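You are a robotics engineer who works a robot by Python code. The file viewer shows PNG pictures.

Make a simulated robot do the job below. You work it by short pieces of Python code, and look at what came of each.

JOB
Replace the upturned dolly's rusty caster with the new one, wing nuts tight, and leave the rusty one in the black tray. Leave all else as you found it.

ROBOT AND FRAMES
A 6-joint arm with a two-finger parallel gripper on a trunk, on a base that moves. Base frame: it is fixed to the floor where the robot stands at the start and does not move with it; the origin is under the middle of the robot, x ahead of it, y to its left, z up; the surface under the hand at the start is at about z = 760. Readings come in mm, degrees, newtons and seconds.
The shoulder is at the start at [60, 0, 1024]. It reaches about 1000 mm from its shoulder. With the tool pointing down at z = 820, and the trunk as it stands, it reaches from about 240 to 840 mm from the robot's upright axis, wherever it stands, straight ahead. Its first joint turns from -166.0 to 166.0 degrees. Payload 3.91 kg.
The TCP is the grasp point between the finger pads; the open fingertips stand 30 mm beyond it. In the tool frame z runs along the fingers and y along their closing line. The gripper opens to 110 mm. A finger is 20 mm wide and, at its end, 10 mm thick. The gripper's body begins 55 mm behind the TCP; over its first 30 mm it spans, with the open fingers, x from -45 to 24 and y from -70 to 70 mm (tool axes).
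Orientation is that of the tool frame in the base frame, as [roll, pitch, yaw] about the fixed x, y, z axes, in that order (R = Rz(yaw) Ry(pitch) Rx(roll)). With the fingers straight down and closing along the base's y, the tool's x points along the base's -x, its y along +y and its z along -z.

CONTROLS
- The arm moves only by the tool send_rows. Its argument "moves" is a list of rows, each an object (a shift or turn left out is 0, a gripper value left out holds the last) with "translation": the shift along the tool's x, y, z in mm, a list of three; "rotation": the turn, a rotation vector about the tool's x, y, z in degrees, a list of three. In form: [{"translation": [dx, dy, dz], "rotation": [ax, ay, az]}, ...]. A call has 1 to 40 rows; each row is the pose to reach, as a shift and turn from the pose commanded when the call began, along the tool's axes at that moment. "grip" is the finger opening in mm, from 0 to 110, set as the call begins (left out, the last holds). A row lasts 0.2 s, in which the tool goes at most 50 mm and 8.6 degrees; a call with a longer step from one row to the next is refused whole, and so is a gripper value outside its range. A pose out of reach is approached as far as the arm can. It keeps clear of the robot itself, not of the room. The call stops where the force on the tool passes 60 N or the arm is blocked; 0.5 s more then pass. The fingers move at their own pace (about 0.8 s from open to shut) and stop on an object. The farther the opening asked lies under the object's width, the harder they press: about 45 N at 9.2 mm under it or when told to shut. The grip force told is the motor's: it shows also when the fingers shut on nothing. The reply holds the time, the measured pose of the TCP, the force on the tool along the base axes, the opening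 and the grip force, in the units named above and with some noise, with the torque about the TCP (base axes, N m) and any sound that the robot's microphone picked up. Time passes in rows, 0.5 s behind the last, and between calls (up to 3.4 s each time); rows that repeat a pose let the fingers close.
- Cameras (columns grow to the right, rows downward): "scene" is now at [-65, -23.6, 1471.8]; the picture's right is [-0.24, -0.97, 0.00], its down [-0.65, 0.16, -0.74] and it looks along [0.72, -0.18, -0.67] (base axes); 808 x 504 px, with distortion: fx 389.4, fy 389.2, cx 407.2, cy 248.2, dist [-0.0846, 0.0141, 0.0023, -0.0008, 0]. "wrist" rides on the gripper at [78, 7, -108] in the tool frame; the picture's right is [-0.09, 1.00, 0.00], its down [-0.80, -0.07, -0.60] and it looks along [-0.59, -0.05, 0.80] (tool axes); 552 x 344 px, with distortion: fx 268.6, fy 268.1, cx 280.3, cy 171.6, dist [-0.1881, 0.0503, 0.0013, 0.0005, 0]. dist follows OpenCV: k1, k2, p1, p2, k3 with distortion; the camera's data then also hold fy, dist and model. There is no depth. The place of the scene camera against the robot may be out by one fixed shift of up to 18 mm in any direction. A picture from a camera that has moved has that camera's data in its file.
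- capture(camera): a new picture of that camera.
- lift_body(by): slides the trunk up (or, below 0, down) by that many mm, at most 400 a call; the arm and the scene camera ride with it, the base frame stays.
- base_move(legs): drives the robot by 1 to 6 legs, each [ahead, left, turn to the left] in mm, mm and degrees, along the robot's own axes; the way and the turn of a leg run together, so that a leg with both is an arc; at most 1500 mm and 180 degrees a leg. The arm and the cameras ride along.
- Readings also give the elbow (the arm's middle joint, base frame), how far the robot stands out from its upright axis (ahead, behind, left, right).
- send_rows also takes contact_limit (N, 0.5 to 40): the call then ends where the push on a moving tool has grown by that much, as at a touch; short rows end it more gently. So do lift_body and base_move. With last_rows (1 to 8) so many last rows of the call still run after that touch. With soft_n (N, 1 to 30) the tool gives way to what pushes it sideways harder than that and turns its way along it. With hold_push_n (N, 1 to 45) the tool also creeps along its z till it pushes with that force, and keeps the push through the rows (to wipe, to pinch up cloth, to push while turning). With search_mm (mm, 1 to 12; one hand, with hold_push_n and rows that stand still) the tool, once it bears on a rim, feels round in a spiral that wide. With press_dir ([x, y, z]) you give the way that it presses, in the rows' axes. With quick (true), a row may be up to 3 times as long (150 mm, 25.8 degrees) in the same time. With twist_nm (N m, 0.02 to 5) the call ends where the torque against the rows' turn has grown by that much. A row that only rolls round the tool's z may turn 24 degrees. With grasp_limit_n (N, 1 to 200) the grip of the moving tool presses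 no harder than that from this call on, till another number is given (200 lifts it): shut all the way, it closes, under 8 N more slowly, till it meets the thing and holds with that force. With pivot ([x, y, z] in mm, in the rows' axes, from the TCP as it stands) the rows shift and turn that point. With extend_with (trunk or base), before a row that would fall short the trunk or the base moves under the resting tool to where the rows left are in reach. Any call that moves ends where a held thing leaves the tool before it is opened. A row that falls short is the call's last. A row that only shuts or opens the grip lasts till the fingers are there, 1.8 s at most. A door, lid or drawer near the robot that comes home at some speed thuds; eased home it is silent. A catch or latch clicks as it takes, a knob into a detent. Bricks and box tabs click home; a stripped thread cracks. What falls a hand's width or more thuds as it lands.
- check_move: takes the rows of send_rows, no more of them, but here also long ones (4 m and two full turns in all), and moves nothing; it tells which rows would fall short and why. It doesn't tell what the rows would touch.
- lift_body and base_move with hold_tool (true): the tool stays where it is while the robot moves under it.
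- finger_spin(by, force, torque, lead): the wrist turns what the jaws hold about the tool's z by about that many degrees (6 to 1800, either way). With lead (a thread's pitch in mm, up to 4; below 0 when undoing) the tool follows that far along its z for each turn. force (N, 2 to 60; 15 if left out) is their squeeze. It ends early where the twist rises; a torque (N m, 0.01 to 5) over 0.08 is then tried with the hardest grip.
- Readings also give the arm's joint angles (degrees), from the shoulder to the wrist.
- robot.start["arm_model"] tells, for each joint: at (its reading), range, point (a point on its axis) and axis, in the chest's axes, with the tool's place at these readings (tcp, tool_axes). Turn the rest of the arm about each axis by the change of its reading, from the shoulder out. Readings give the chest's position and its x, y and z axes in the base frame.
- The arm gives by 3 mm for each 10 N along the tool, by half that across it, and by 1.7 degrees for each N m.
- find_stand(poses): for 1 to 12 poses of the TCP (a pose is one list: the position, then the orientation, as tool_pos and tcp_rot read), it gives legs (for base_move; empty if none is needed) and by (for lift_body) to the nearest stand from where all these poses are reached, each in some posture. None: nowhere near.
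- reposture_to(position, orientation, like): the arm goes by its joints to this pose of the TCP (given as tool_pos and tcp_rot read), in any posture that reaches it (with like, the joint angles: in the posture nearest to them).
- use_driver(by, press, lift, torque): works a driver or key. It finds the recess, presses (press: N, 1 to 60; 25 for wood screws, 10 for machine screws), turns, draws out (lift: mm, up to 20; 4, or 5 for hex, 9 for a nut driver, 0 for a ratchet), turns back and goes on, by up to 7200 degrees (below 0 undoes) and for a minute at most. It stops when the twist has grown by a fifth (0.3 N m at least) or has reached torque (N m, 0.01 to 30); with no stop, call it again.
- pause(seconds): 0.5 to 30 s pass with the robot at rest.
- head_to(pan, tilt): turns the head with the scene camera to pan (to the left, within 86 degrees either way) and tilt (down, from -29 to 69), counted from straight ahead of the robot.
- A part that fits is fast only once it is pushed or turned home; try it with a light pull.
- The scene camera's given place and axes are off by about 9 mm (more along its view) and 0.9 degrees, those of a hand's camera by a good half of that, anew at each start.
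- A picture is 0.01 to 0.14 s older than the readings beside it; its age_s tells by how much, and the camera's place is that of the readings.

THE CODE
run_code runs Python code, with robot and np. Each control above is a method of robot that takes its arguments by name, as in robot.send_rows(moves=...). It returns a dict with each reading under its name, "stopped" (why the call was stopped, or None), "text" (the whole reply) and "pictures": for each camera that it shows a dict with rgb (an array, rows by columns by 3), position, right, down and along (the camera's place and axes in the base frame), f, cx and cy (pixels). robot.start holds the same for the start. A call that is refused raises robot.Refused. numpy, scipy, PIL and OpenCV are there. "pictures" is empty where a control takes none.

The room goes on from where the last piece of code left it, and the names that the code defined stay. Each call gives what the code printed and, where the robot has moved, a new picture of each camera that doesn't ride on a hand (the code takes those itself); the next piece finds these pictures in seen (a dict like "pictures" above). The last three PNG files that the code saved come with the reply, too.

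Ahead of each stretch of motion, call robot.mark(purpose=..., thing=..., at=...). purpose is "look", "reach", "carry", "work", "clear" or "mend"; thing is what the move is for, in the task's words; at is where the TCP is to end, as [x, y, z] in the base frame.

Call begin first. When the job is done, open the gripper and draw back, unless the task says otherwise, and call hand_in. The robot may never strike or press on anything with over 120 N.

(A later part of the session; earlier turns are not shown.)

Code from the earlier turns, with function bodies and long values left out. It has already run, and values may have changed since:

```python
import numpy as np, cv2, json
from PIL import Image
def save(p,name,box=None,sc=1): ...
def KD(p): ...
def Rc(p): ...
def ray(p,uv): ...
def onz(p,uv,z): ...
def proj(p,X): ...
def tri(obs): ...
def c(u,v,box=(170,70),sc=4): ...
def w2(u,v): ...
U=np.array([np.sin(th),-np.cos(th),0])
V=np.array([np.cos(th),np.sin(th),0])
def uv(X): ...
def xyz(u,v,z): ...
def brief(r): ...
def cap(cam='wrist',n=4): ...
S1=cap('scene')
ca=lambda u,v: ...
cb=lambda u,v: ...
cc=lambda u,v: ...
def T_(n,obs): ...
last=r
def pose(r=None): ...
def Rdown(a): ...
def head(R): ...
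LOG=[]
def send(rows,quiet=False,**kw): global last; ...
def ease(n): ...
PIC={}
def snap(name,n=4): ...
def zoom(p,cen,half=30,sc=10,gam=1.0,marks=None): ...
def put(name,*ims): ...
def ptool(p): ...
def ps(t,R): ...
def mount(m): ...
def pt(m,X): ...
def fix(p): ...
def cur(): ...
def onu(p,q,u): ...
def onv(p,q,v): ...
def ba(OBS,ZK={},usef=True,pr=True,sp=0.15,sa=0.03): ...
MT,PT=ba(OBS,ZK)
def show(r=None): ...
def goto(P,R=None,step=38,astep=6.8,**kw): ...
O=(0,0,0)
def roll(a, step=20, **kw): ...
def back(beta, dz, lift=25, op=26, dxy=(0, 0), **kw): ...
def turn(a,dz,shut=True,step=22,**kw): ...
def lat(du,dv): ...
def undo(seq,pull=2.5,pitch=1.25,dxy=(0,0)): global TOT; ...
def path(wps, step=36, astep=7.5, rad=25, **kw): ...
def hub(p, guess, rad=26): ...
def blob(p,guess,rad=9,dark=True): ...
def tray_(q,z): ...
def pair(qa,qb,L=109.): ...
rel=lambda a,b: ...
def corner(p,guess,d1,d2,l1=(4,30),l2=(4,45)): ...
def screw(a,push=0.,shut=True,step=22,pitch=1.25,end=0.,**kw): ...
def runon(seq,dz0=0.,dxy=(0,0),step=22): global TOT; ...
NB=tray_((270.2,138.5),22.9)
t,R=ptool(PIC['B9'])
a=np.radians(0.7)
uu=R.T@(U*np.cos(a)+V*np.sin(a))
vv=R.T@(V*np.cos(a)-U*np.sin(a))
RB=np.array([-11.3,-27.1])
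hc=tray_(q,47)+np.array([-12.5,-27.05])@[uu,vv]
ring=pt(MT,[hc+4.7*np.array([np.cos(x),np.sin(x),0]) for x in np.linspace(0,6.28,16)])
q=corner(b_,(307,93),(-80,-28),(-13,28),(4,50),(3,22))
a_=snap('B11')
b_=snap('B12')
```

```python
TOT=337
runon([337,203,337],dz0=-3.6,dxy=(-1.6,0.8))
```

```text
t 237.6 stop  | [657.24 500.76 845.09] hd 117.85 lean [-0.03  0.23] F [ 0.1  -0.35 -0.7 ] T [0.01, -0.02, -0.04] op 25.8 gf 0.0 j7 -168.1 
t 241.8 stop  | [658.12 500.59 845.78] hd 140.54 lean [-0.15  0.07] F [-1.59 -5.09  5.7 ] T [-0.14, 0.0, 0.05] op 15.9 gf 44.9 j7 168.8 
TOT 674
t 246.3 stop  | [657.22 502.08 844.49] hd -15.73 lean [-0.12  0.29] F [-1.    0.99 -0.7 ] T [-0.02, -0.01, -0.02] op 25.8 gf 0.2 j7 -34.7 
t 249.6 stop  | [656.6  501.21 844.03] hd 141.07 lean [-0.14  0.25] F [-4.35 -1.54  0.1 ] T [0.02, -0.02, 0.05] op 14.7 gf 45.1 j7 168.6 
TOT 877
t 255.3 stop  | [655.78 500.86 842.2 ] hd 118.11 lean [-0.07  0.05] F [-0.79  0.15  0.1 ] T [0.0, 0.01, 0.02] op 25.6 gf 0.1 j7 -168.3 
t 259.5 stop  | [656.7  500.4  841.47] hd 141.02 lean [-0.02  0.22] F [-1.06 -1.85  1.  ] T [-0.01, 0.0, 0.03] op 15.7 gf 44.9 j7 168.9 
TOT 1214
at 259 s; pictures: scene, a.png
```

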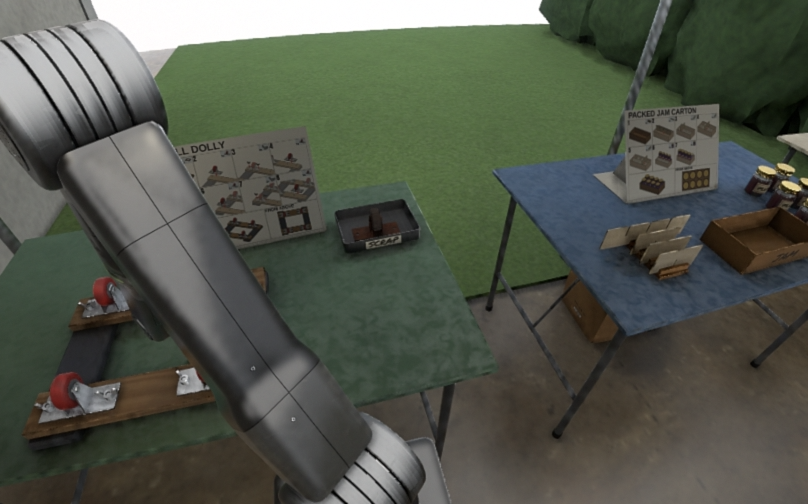

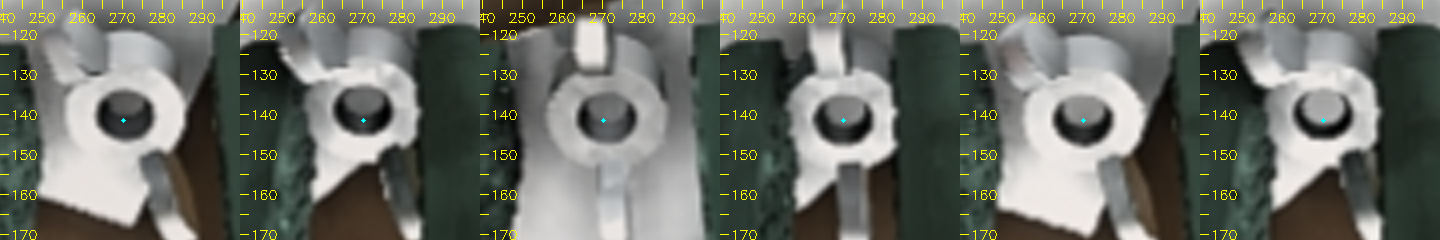

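```python
runon([203],dxy=(-0.2,-0.2),dz0=-0.3,step=16)
if not last['stopped']:
    back(180,0.0); a_=snap('B13')
    if not last['stopped'] and np.linalg.norm(last['ft_force'])<3:
        send([(O,O)]+[(O,(0,0,a)) for a in np.arange(4,150,4)],grip=0,twist_nm=0.35)
    b_=snap('B14'); print(last['text'])
    put('a.png',*[zoom(p,(270,142),40,7,1.0,marks=[(270.4,141.5)]) for p in (a_,b_)])
```

```text
t 263.2 stop  | [656.98 501.31 842.18] hd -15.91 lean [-0.11  0.3 ] F [0.39 0.46 0.3 ] T [-0.03, 0.01, -0.03] op 25.7 gf 0.0 j7 -34.3 
t 267.0 stop  | [657.36 500.26 842.78] hd 140.98 lean [-0.13  0.09] F [-1.75 -2.19  1.6 ] T [-0.08, -0.01, 0.05] op 14.7 gf 45.2 j7 168.8 
TOT 1417
t 270.1 stop  | [656.56 500.66 841.96] hd -38.96 lean [0.07 0.04] F [ 0.65  0.76 -0.6 ] T [0.02, -0.01, 0.0] op 25.8 gf 0.1 j7 -11.1 
t 274.1 stop stopped in row 10: the torque grew by the amount asked; the commanded pose  | [656.1  500.66 841.44] hd -67.33 lean [-0.1  -0.07] F [-1.81 -1.35 -0.2 ] T [0.0, 0.02, 0.0] op 14.7 gf 45.0 j7 16.8 
t: 274.1
tool_pos: [807.9, -172.8, 841.2]
tcp_rot: [179.9, 0.0, -116.9]
ft_force: [-2.2, 0.5, -0.2]
torque: [0.0, 0.02, 0.0]
opening: 14.7
grip_force: 45.0
joint angles: [-40.9, 39.9, 0.0, 111.1, 0.2, 28.9, 16.8]
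elbow: [723.6, -294.0, 1386.8]
joints allow a turn about the tool's z of: [150.0, -190.0]
trunk travel left (down, up): [-439.0, 101.0]
robot x, y, heading: [636.2, -562.9, 38.9]
stands out: [432.0, 280.0, 301.0, 280.0]
chest position: [633.8, -563.0, 1024.0]
chest axes: [[0.7744, 0.6327, -0.0007], [-0.6327, 0.7744, -0.0011], [-0.0001, 0.0013, 1.0]]
head pan, tilt: [-13.6, 42.0]
stopped in row 10: the torque grew by the amount asked; the commanded pose is now the measured one
at 274 s; pictures: scene, a.png
```

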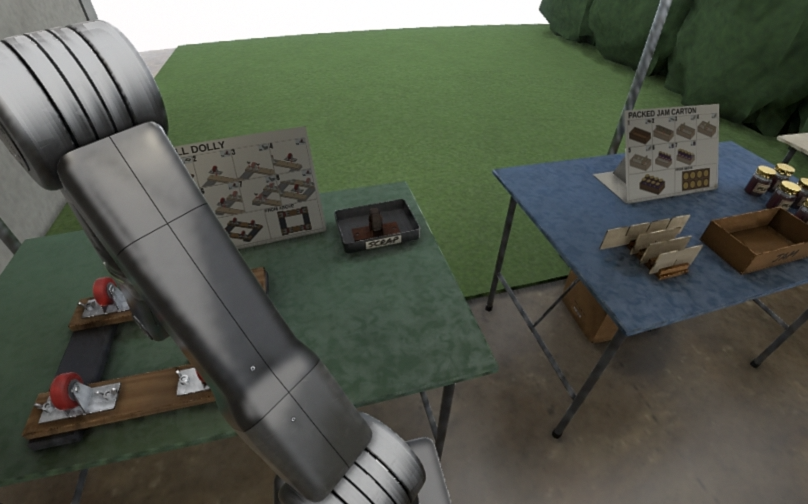

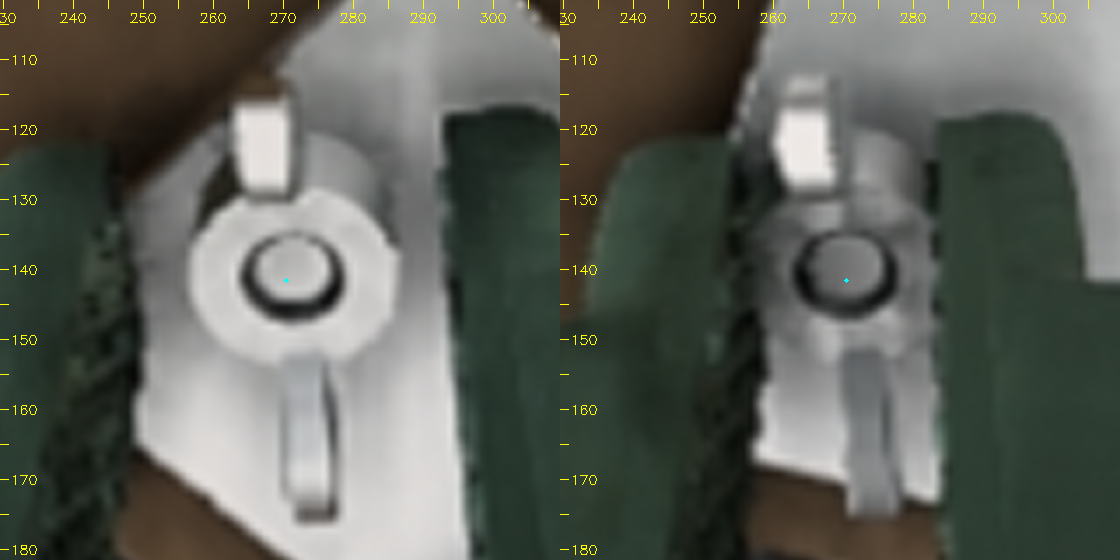

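```python
send([(O,(0,0,a)) for a in np.arange(4,90,4)],twist_nm=0.6)
c_=snap('B15'); print(last['text'])
put('a.png',*[zoom(p,(270,142),40,7,1.0,marks=[(270.4,141.5)]) for p in (PIC['B14'],c_)])
```

```text
t 276.8 stop stopped in row 9: the torque grew by the amount asked; the commanded pose i | [656.31 501.85 841.84] hd -96.29 lean [-0.28  0.08] F [-0.66 -0.62 -0.5 ] T [0.0, 0.02, 0.22] op 15.9 gf 44.9 j7 45.6 
t: 276.8
tool_pos: [807.8, -172.9, 841.4]
tcp_rot: [179.7, 0.1, -145.7]
ft_force: [-0.9, 0.1, -0.5]
torque: [0.0, 0.02, 0.22]
opening: 15.9
grip_force: 44.9
joint angles: [-40.9, 39.8, 0.0, 111.2, 0.2, 28.6, 45.6]
elbow: [723.6, -294.0, 1386.8]
joints allow a turn about the tool's z of: [120.0, -220.0]
trunk travel left (down, up): [-439.0, 101.0]
robot x, y, heading: [636.2, -562.9, 39.0]
stands out: [432.0, 280.0, 301.0, 280.0]
chest position: [633.8, -563.0, 1024.0]
chest axes: [[0.7744, 0.6327, -0.0007], [-0.6327, 0.7744, -0.001], [-0.0001, 0.0012, 1.0]]
head pan, tilt: [-13.6, 42.0]
stopped in row 9: the torque grew by the amount asked; the commanded pose is now the measured one
at 277 s; pictures: scene, a.png
```

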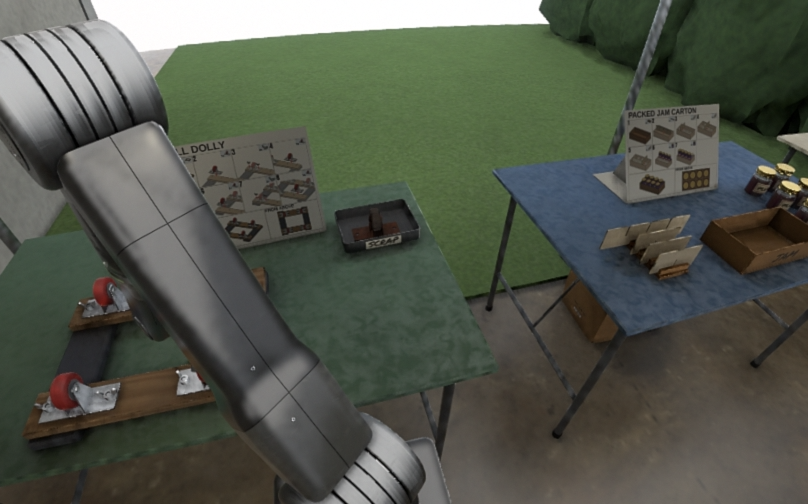

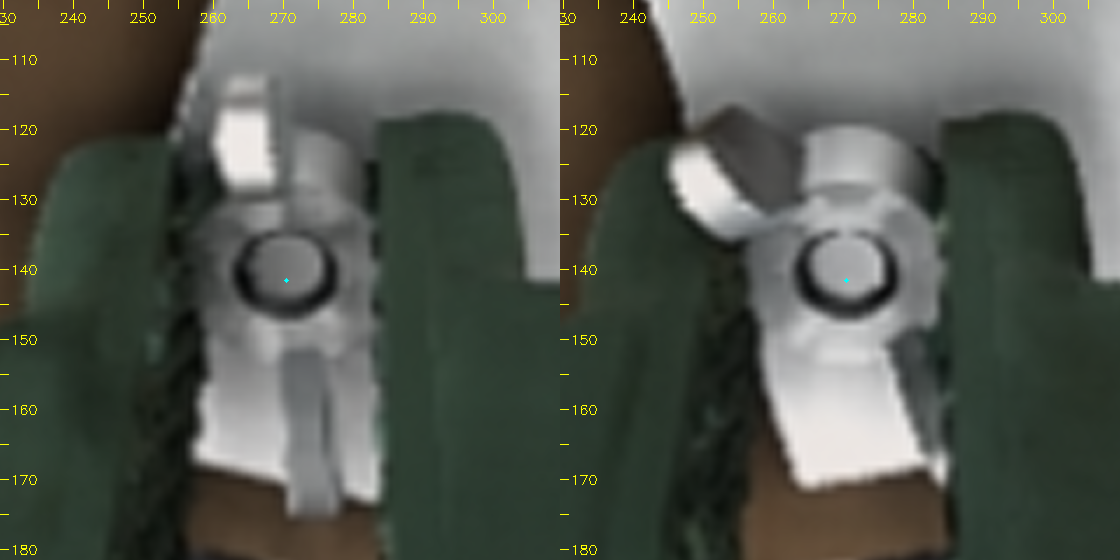

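```python
robot.mark(purpose='clear',thing='right wing nut',at=xyz(657,501,985).tolist())
d=np.array([0,0,-143.])
send([(O,O)]+[(d*s,O) for s in ease(5)],grip=28)
f_=snap('END'); save(f_,'b.png',None,2)
Image.fromarray(zoom(f_,(325,85),80,8,1.2)[200:950]).save('a.png')
S3=cap('scene'); Image.fromarray(np.vstack([cv2.resize(np.asarray(p['rgb']).astype(np.uint8)[170:470,0:520],None,fx=2,fy=2,interpolation=cv2.INTER_CUBIC) for p in (S1,S3)])).save('c.png')
print({k for l in LOG for k in l if k not in robot.start and not k.startswith('stopped')})
```

```text
t 279.6 stop  | [657.64 501.7  984.44] hd -96.21 lean [-0.27  0.08] F [0.75 0.41 0.3 ] T [-0.01, -0.01, 0.0] op 27.5 gf 0.1 j7 45.6 
{'out of reach, approached as far as the arm can', "joints allow a turn about the tool's z of", 'mean force'}
at 280 s; pictures: scene, b.png, a.png, c.png
```

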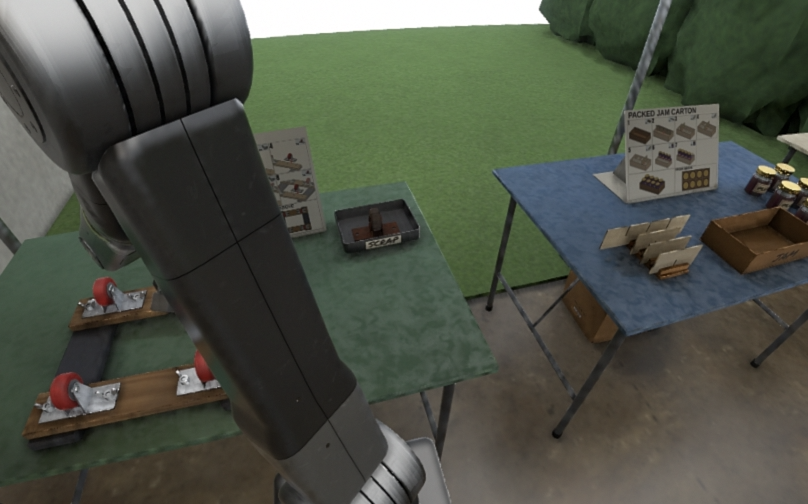

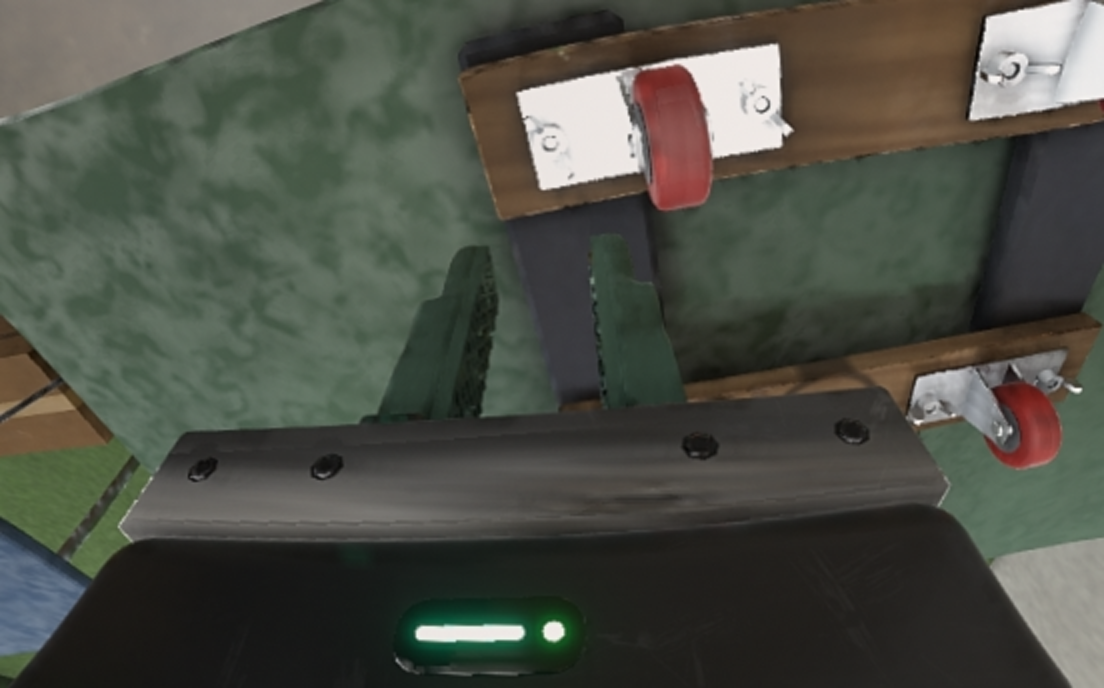

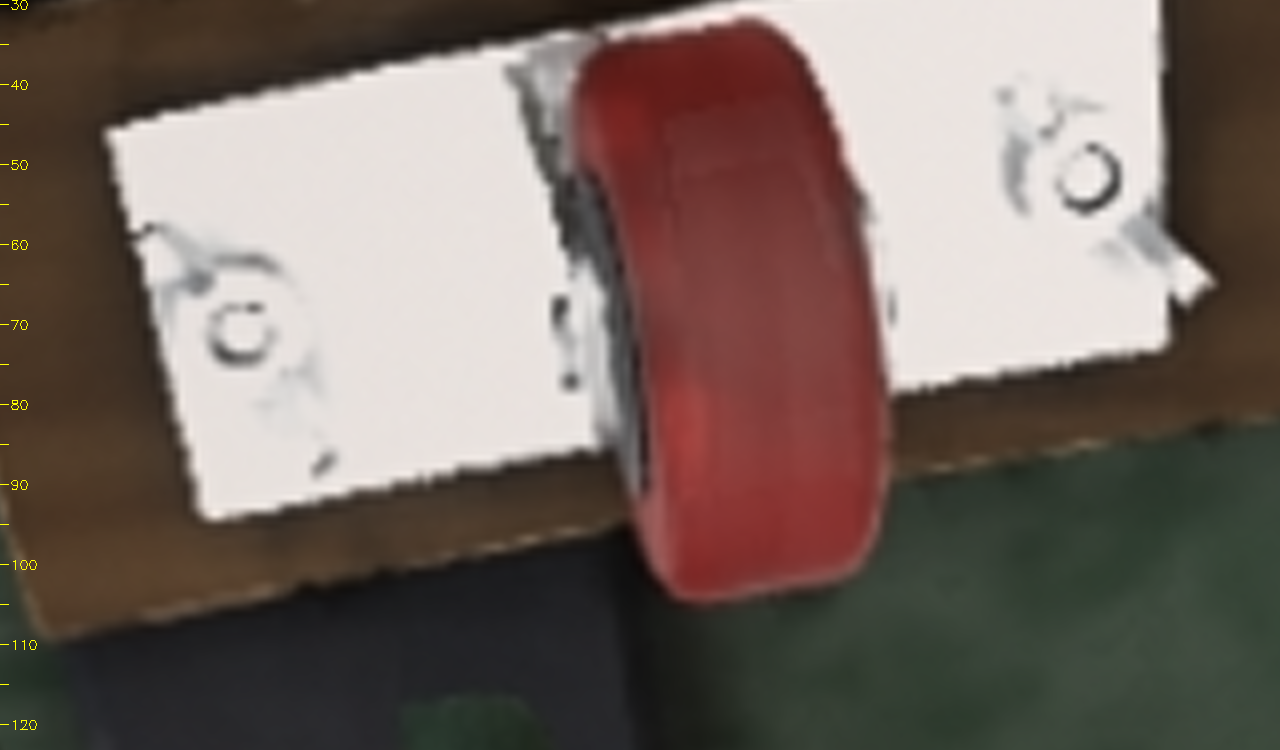

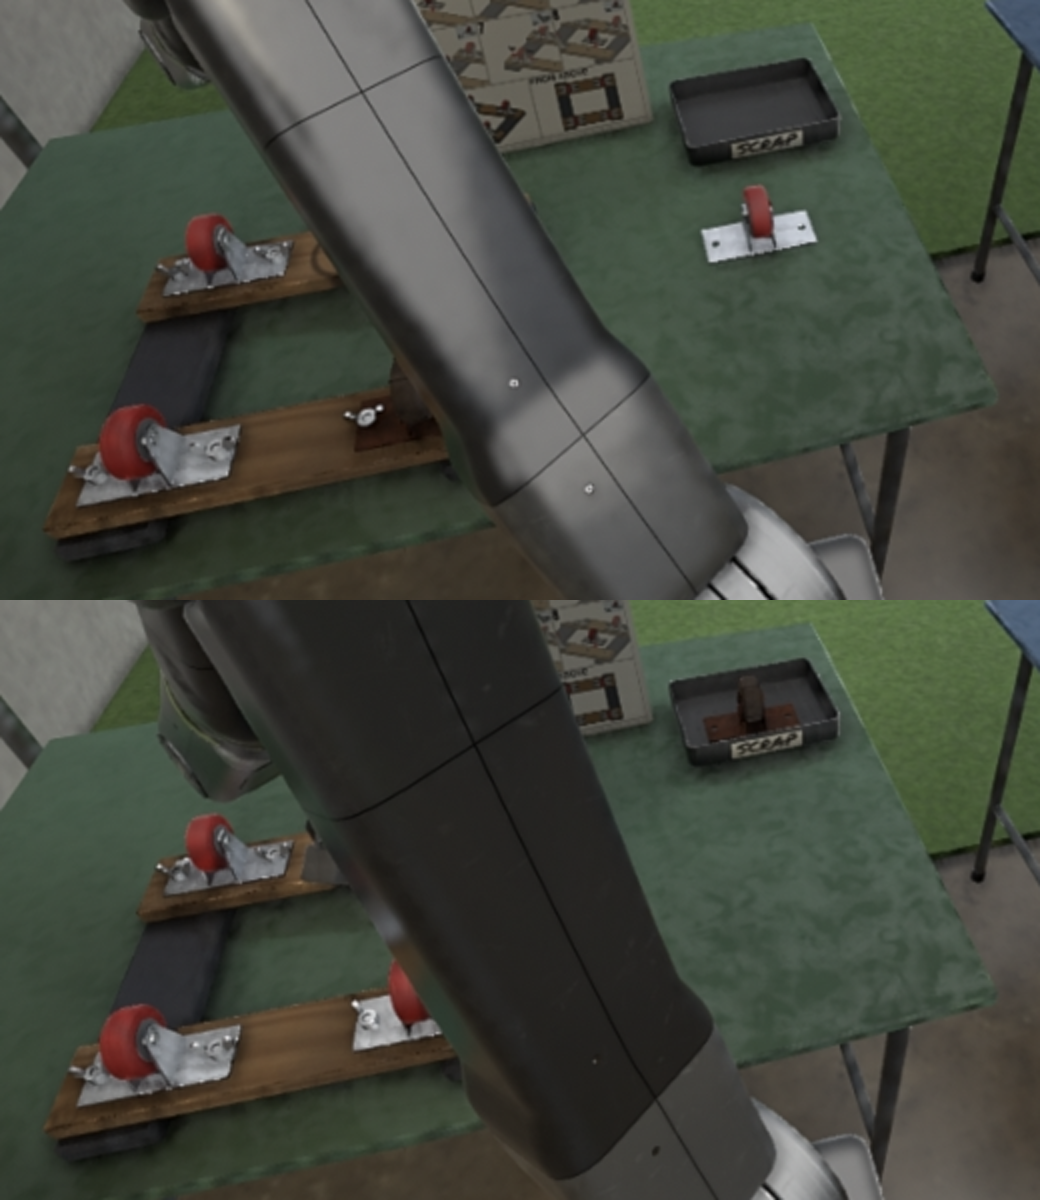

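```python
robot.mark(purpose='clear',thing='dolly',at=xyz(720,510,1020).tolist())
goto(xyz(720,510,1020),step=20,grip=110); save(snap('END2'),'b.png',None,2)
```

```text
t 280.9 stop  | [ 721.56  510.39 1021.63] hd -96.16 lean [-0.43 -0.05] F [-0.5   0.03  0.4 ] T [0.0, -0.01, 0.04] op 109.4 gf 0.0 j7 36.2
at 281 s; pictures: scene, b.png
```

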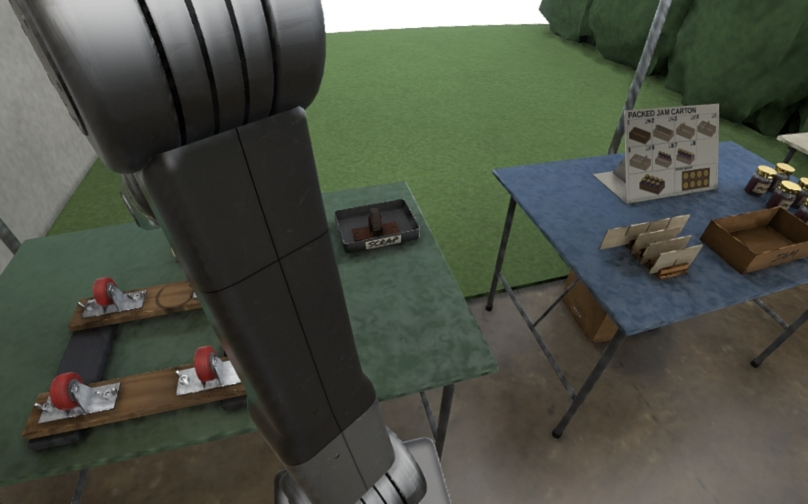

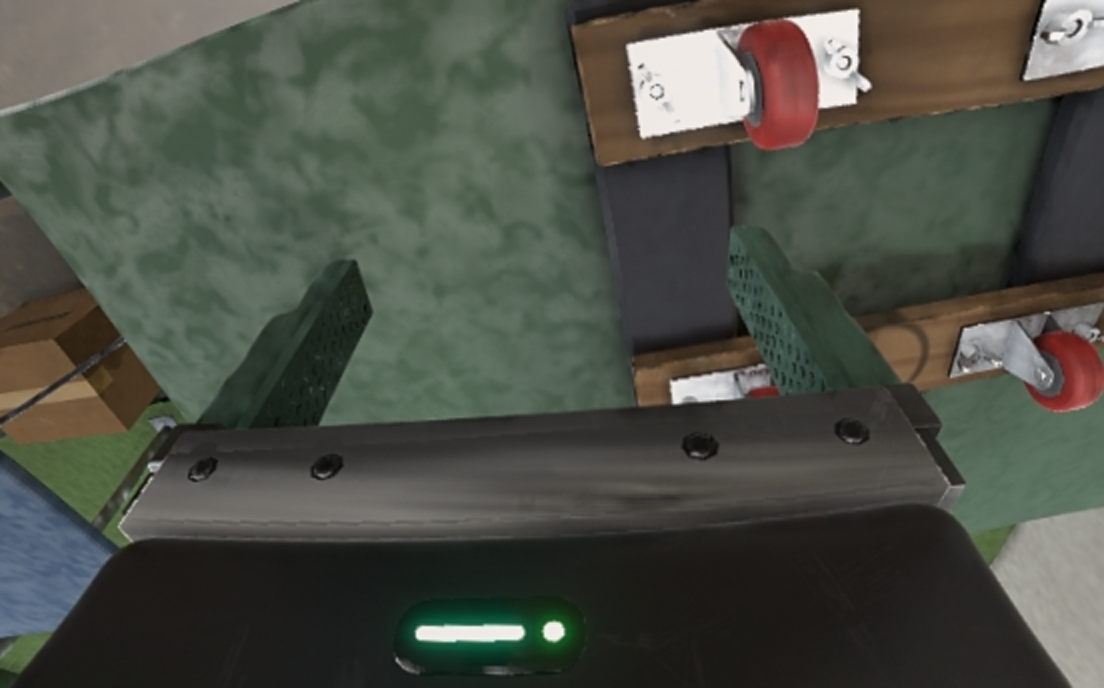

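Request:
hand_in()

```text
Handed in.
```

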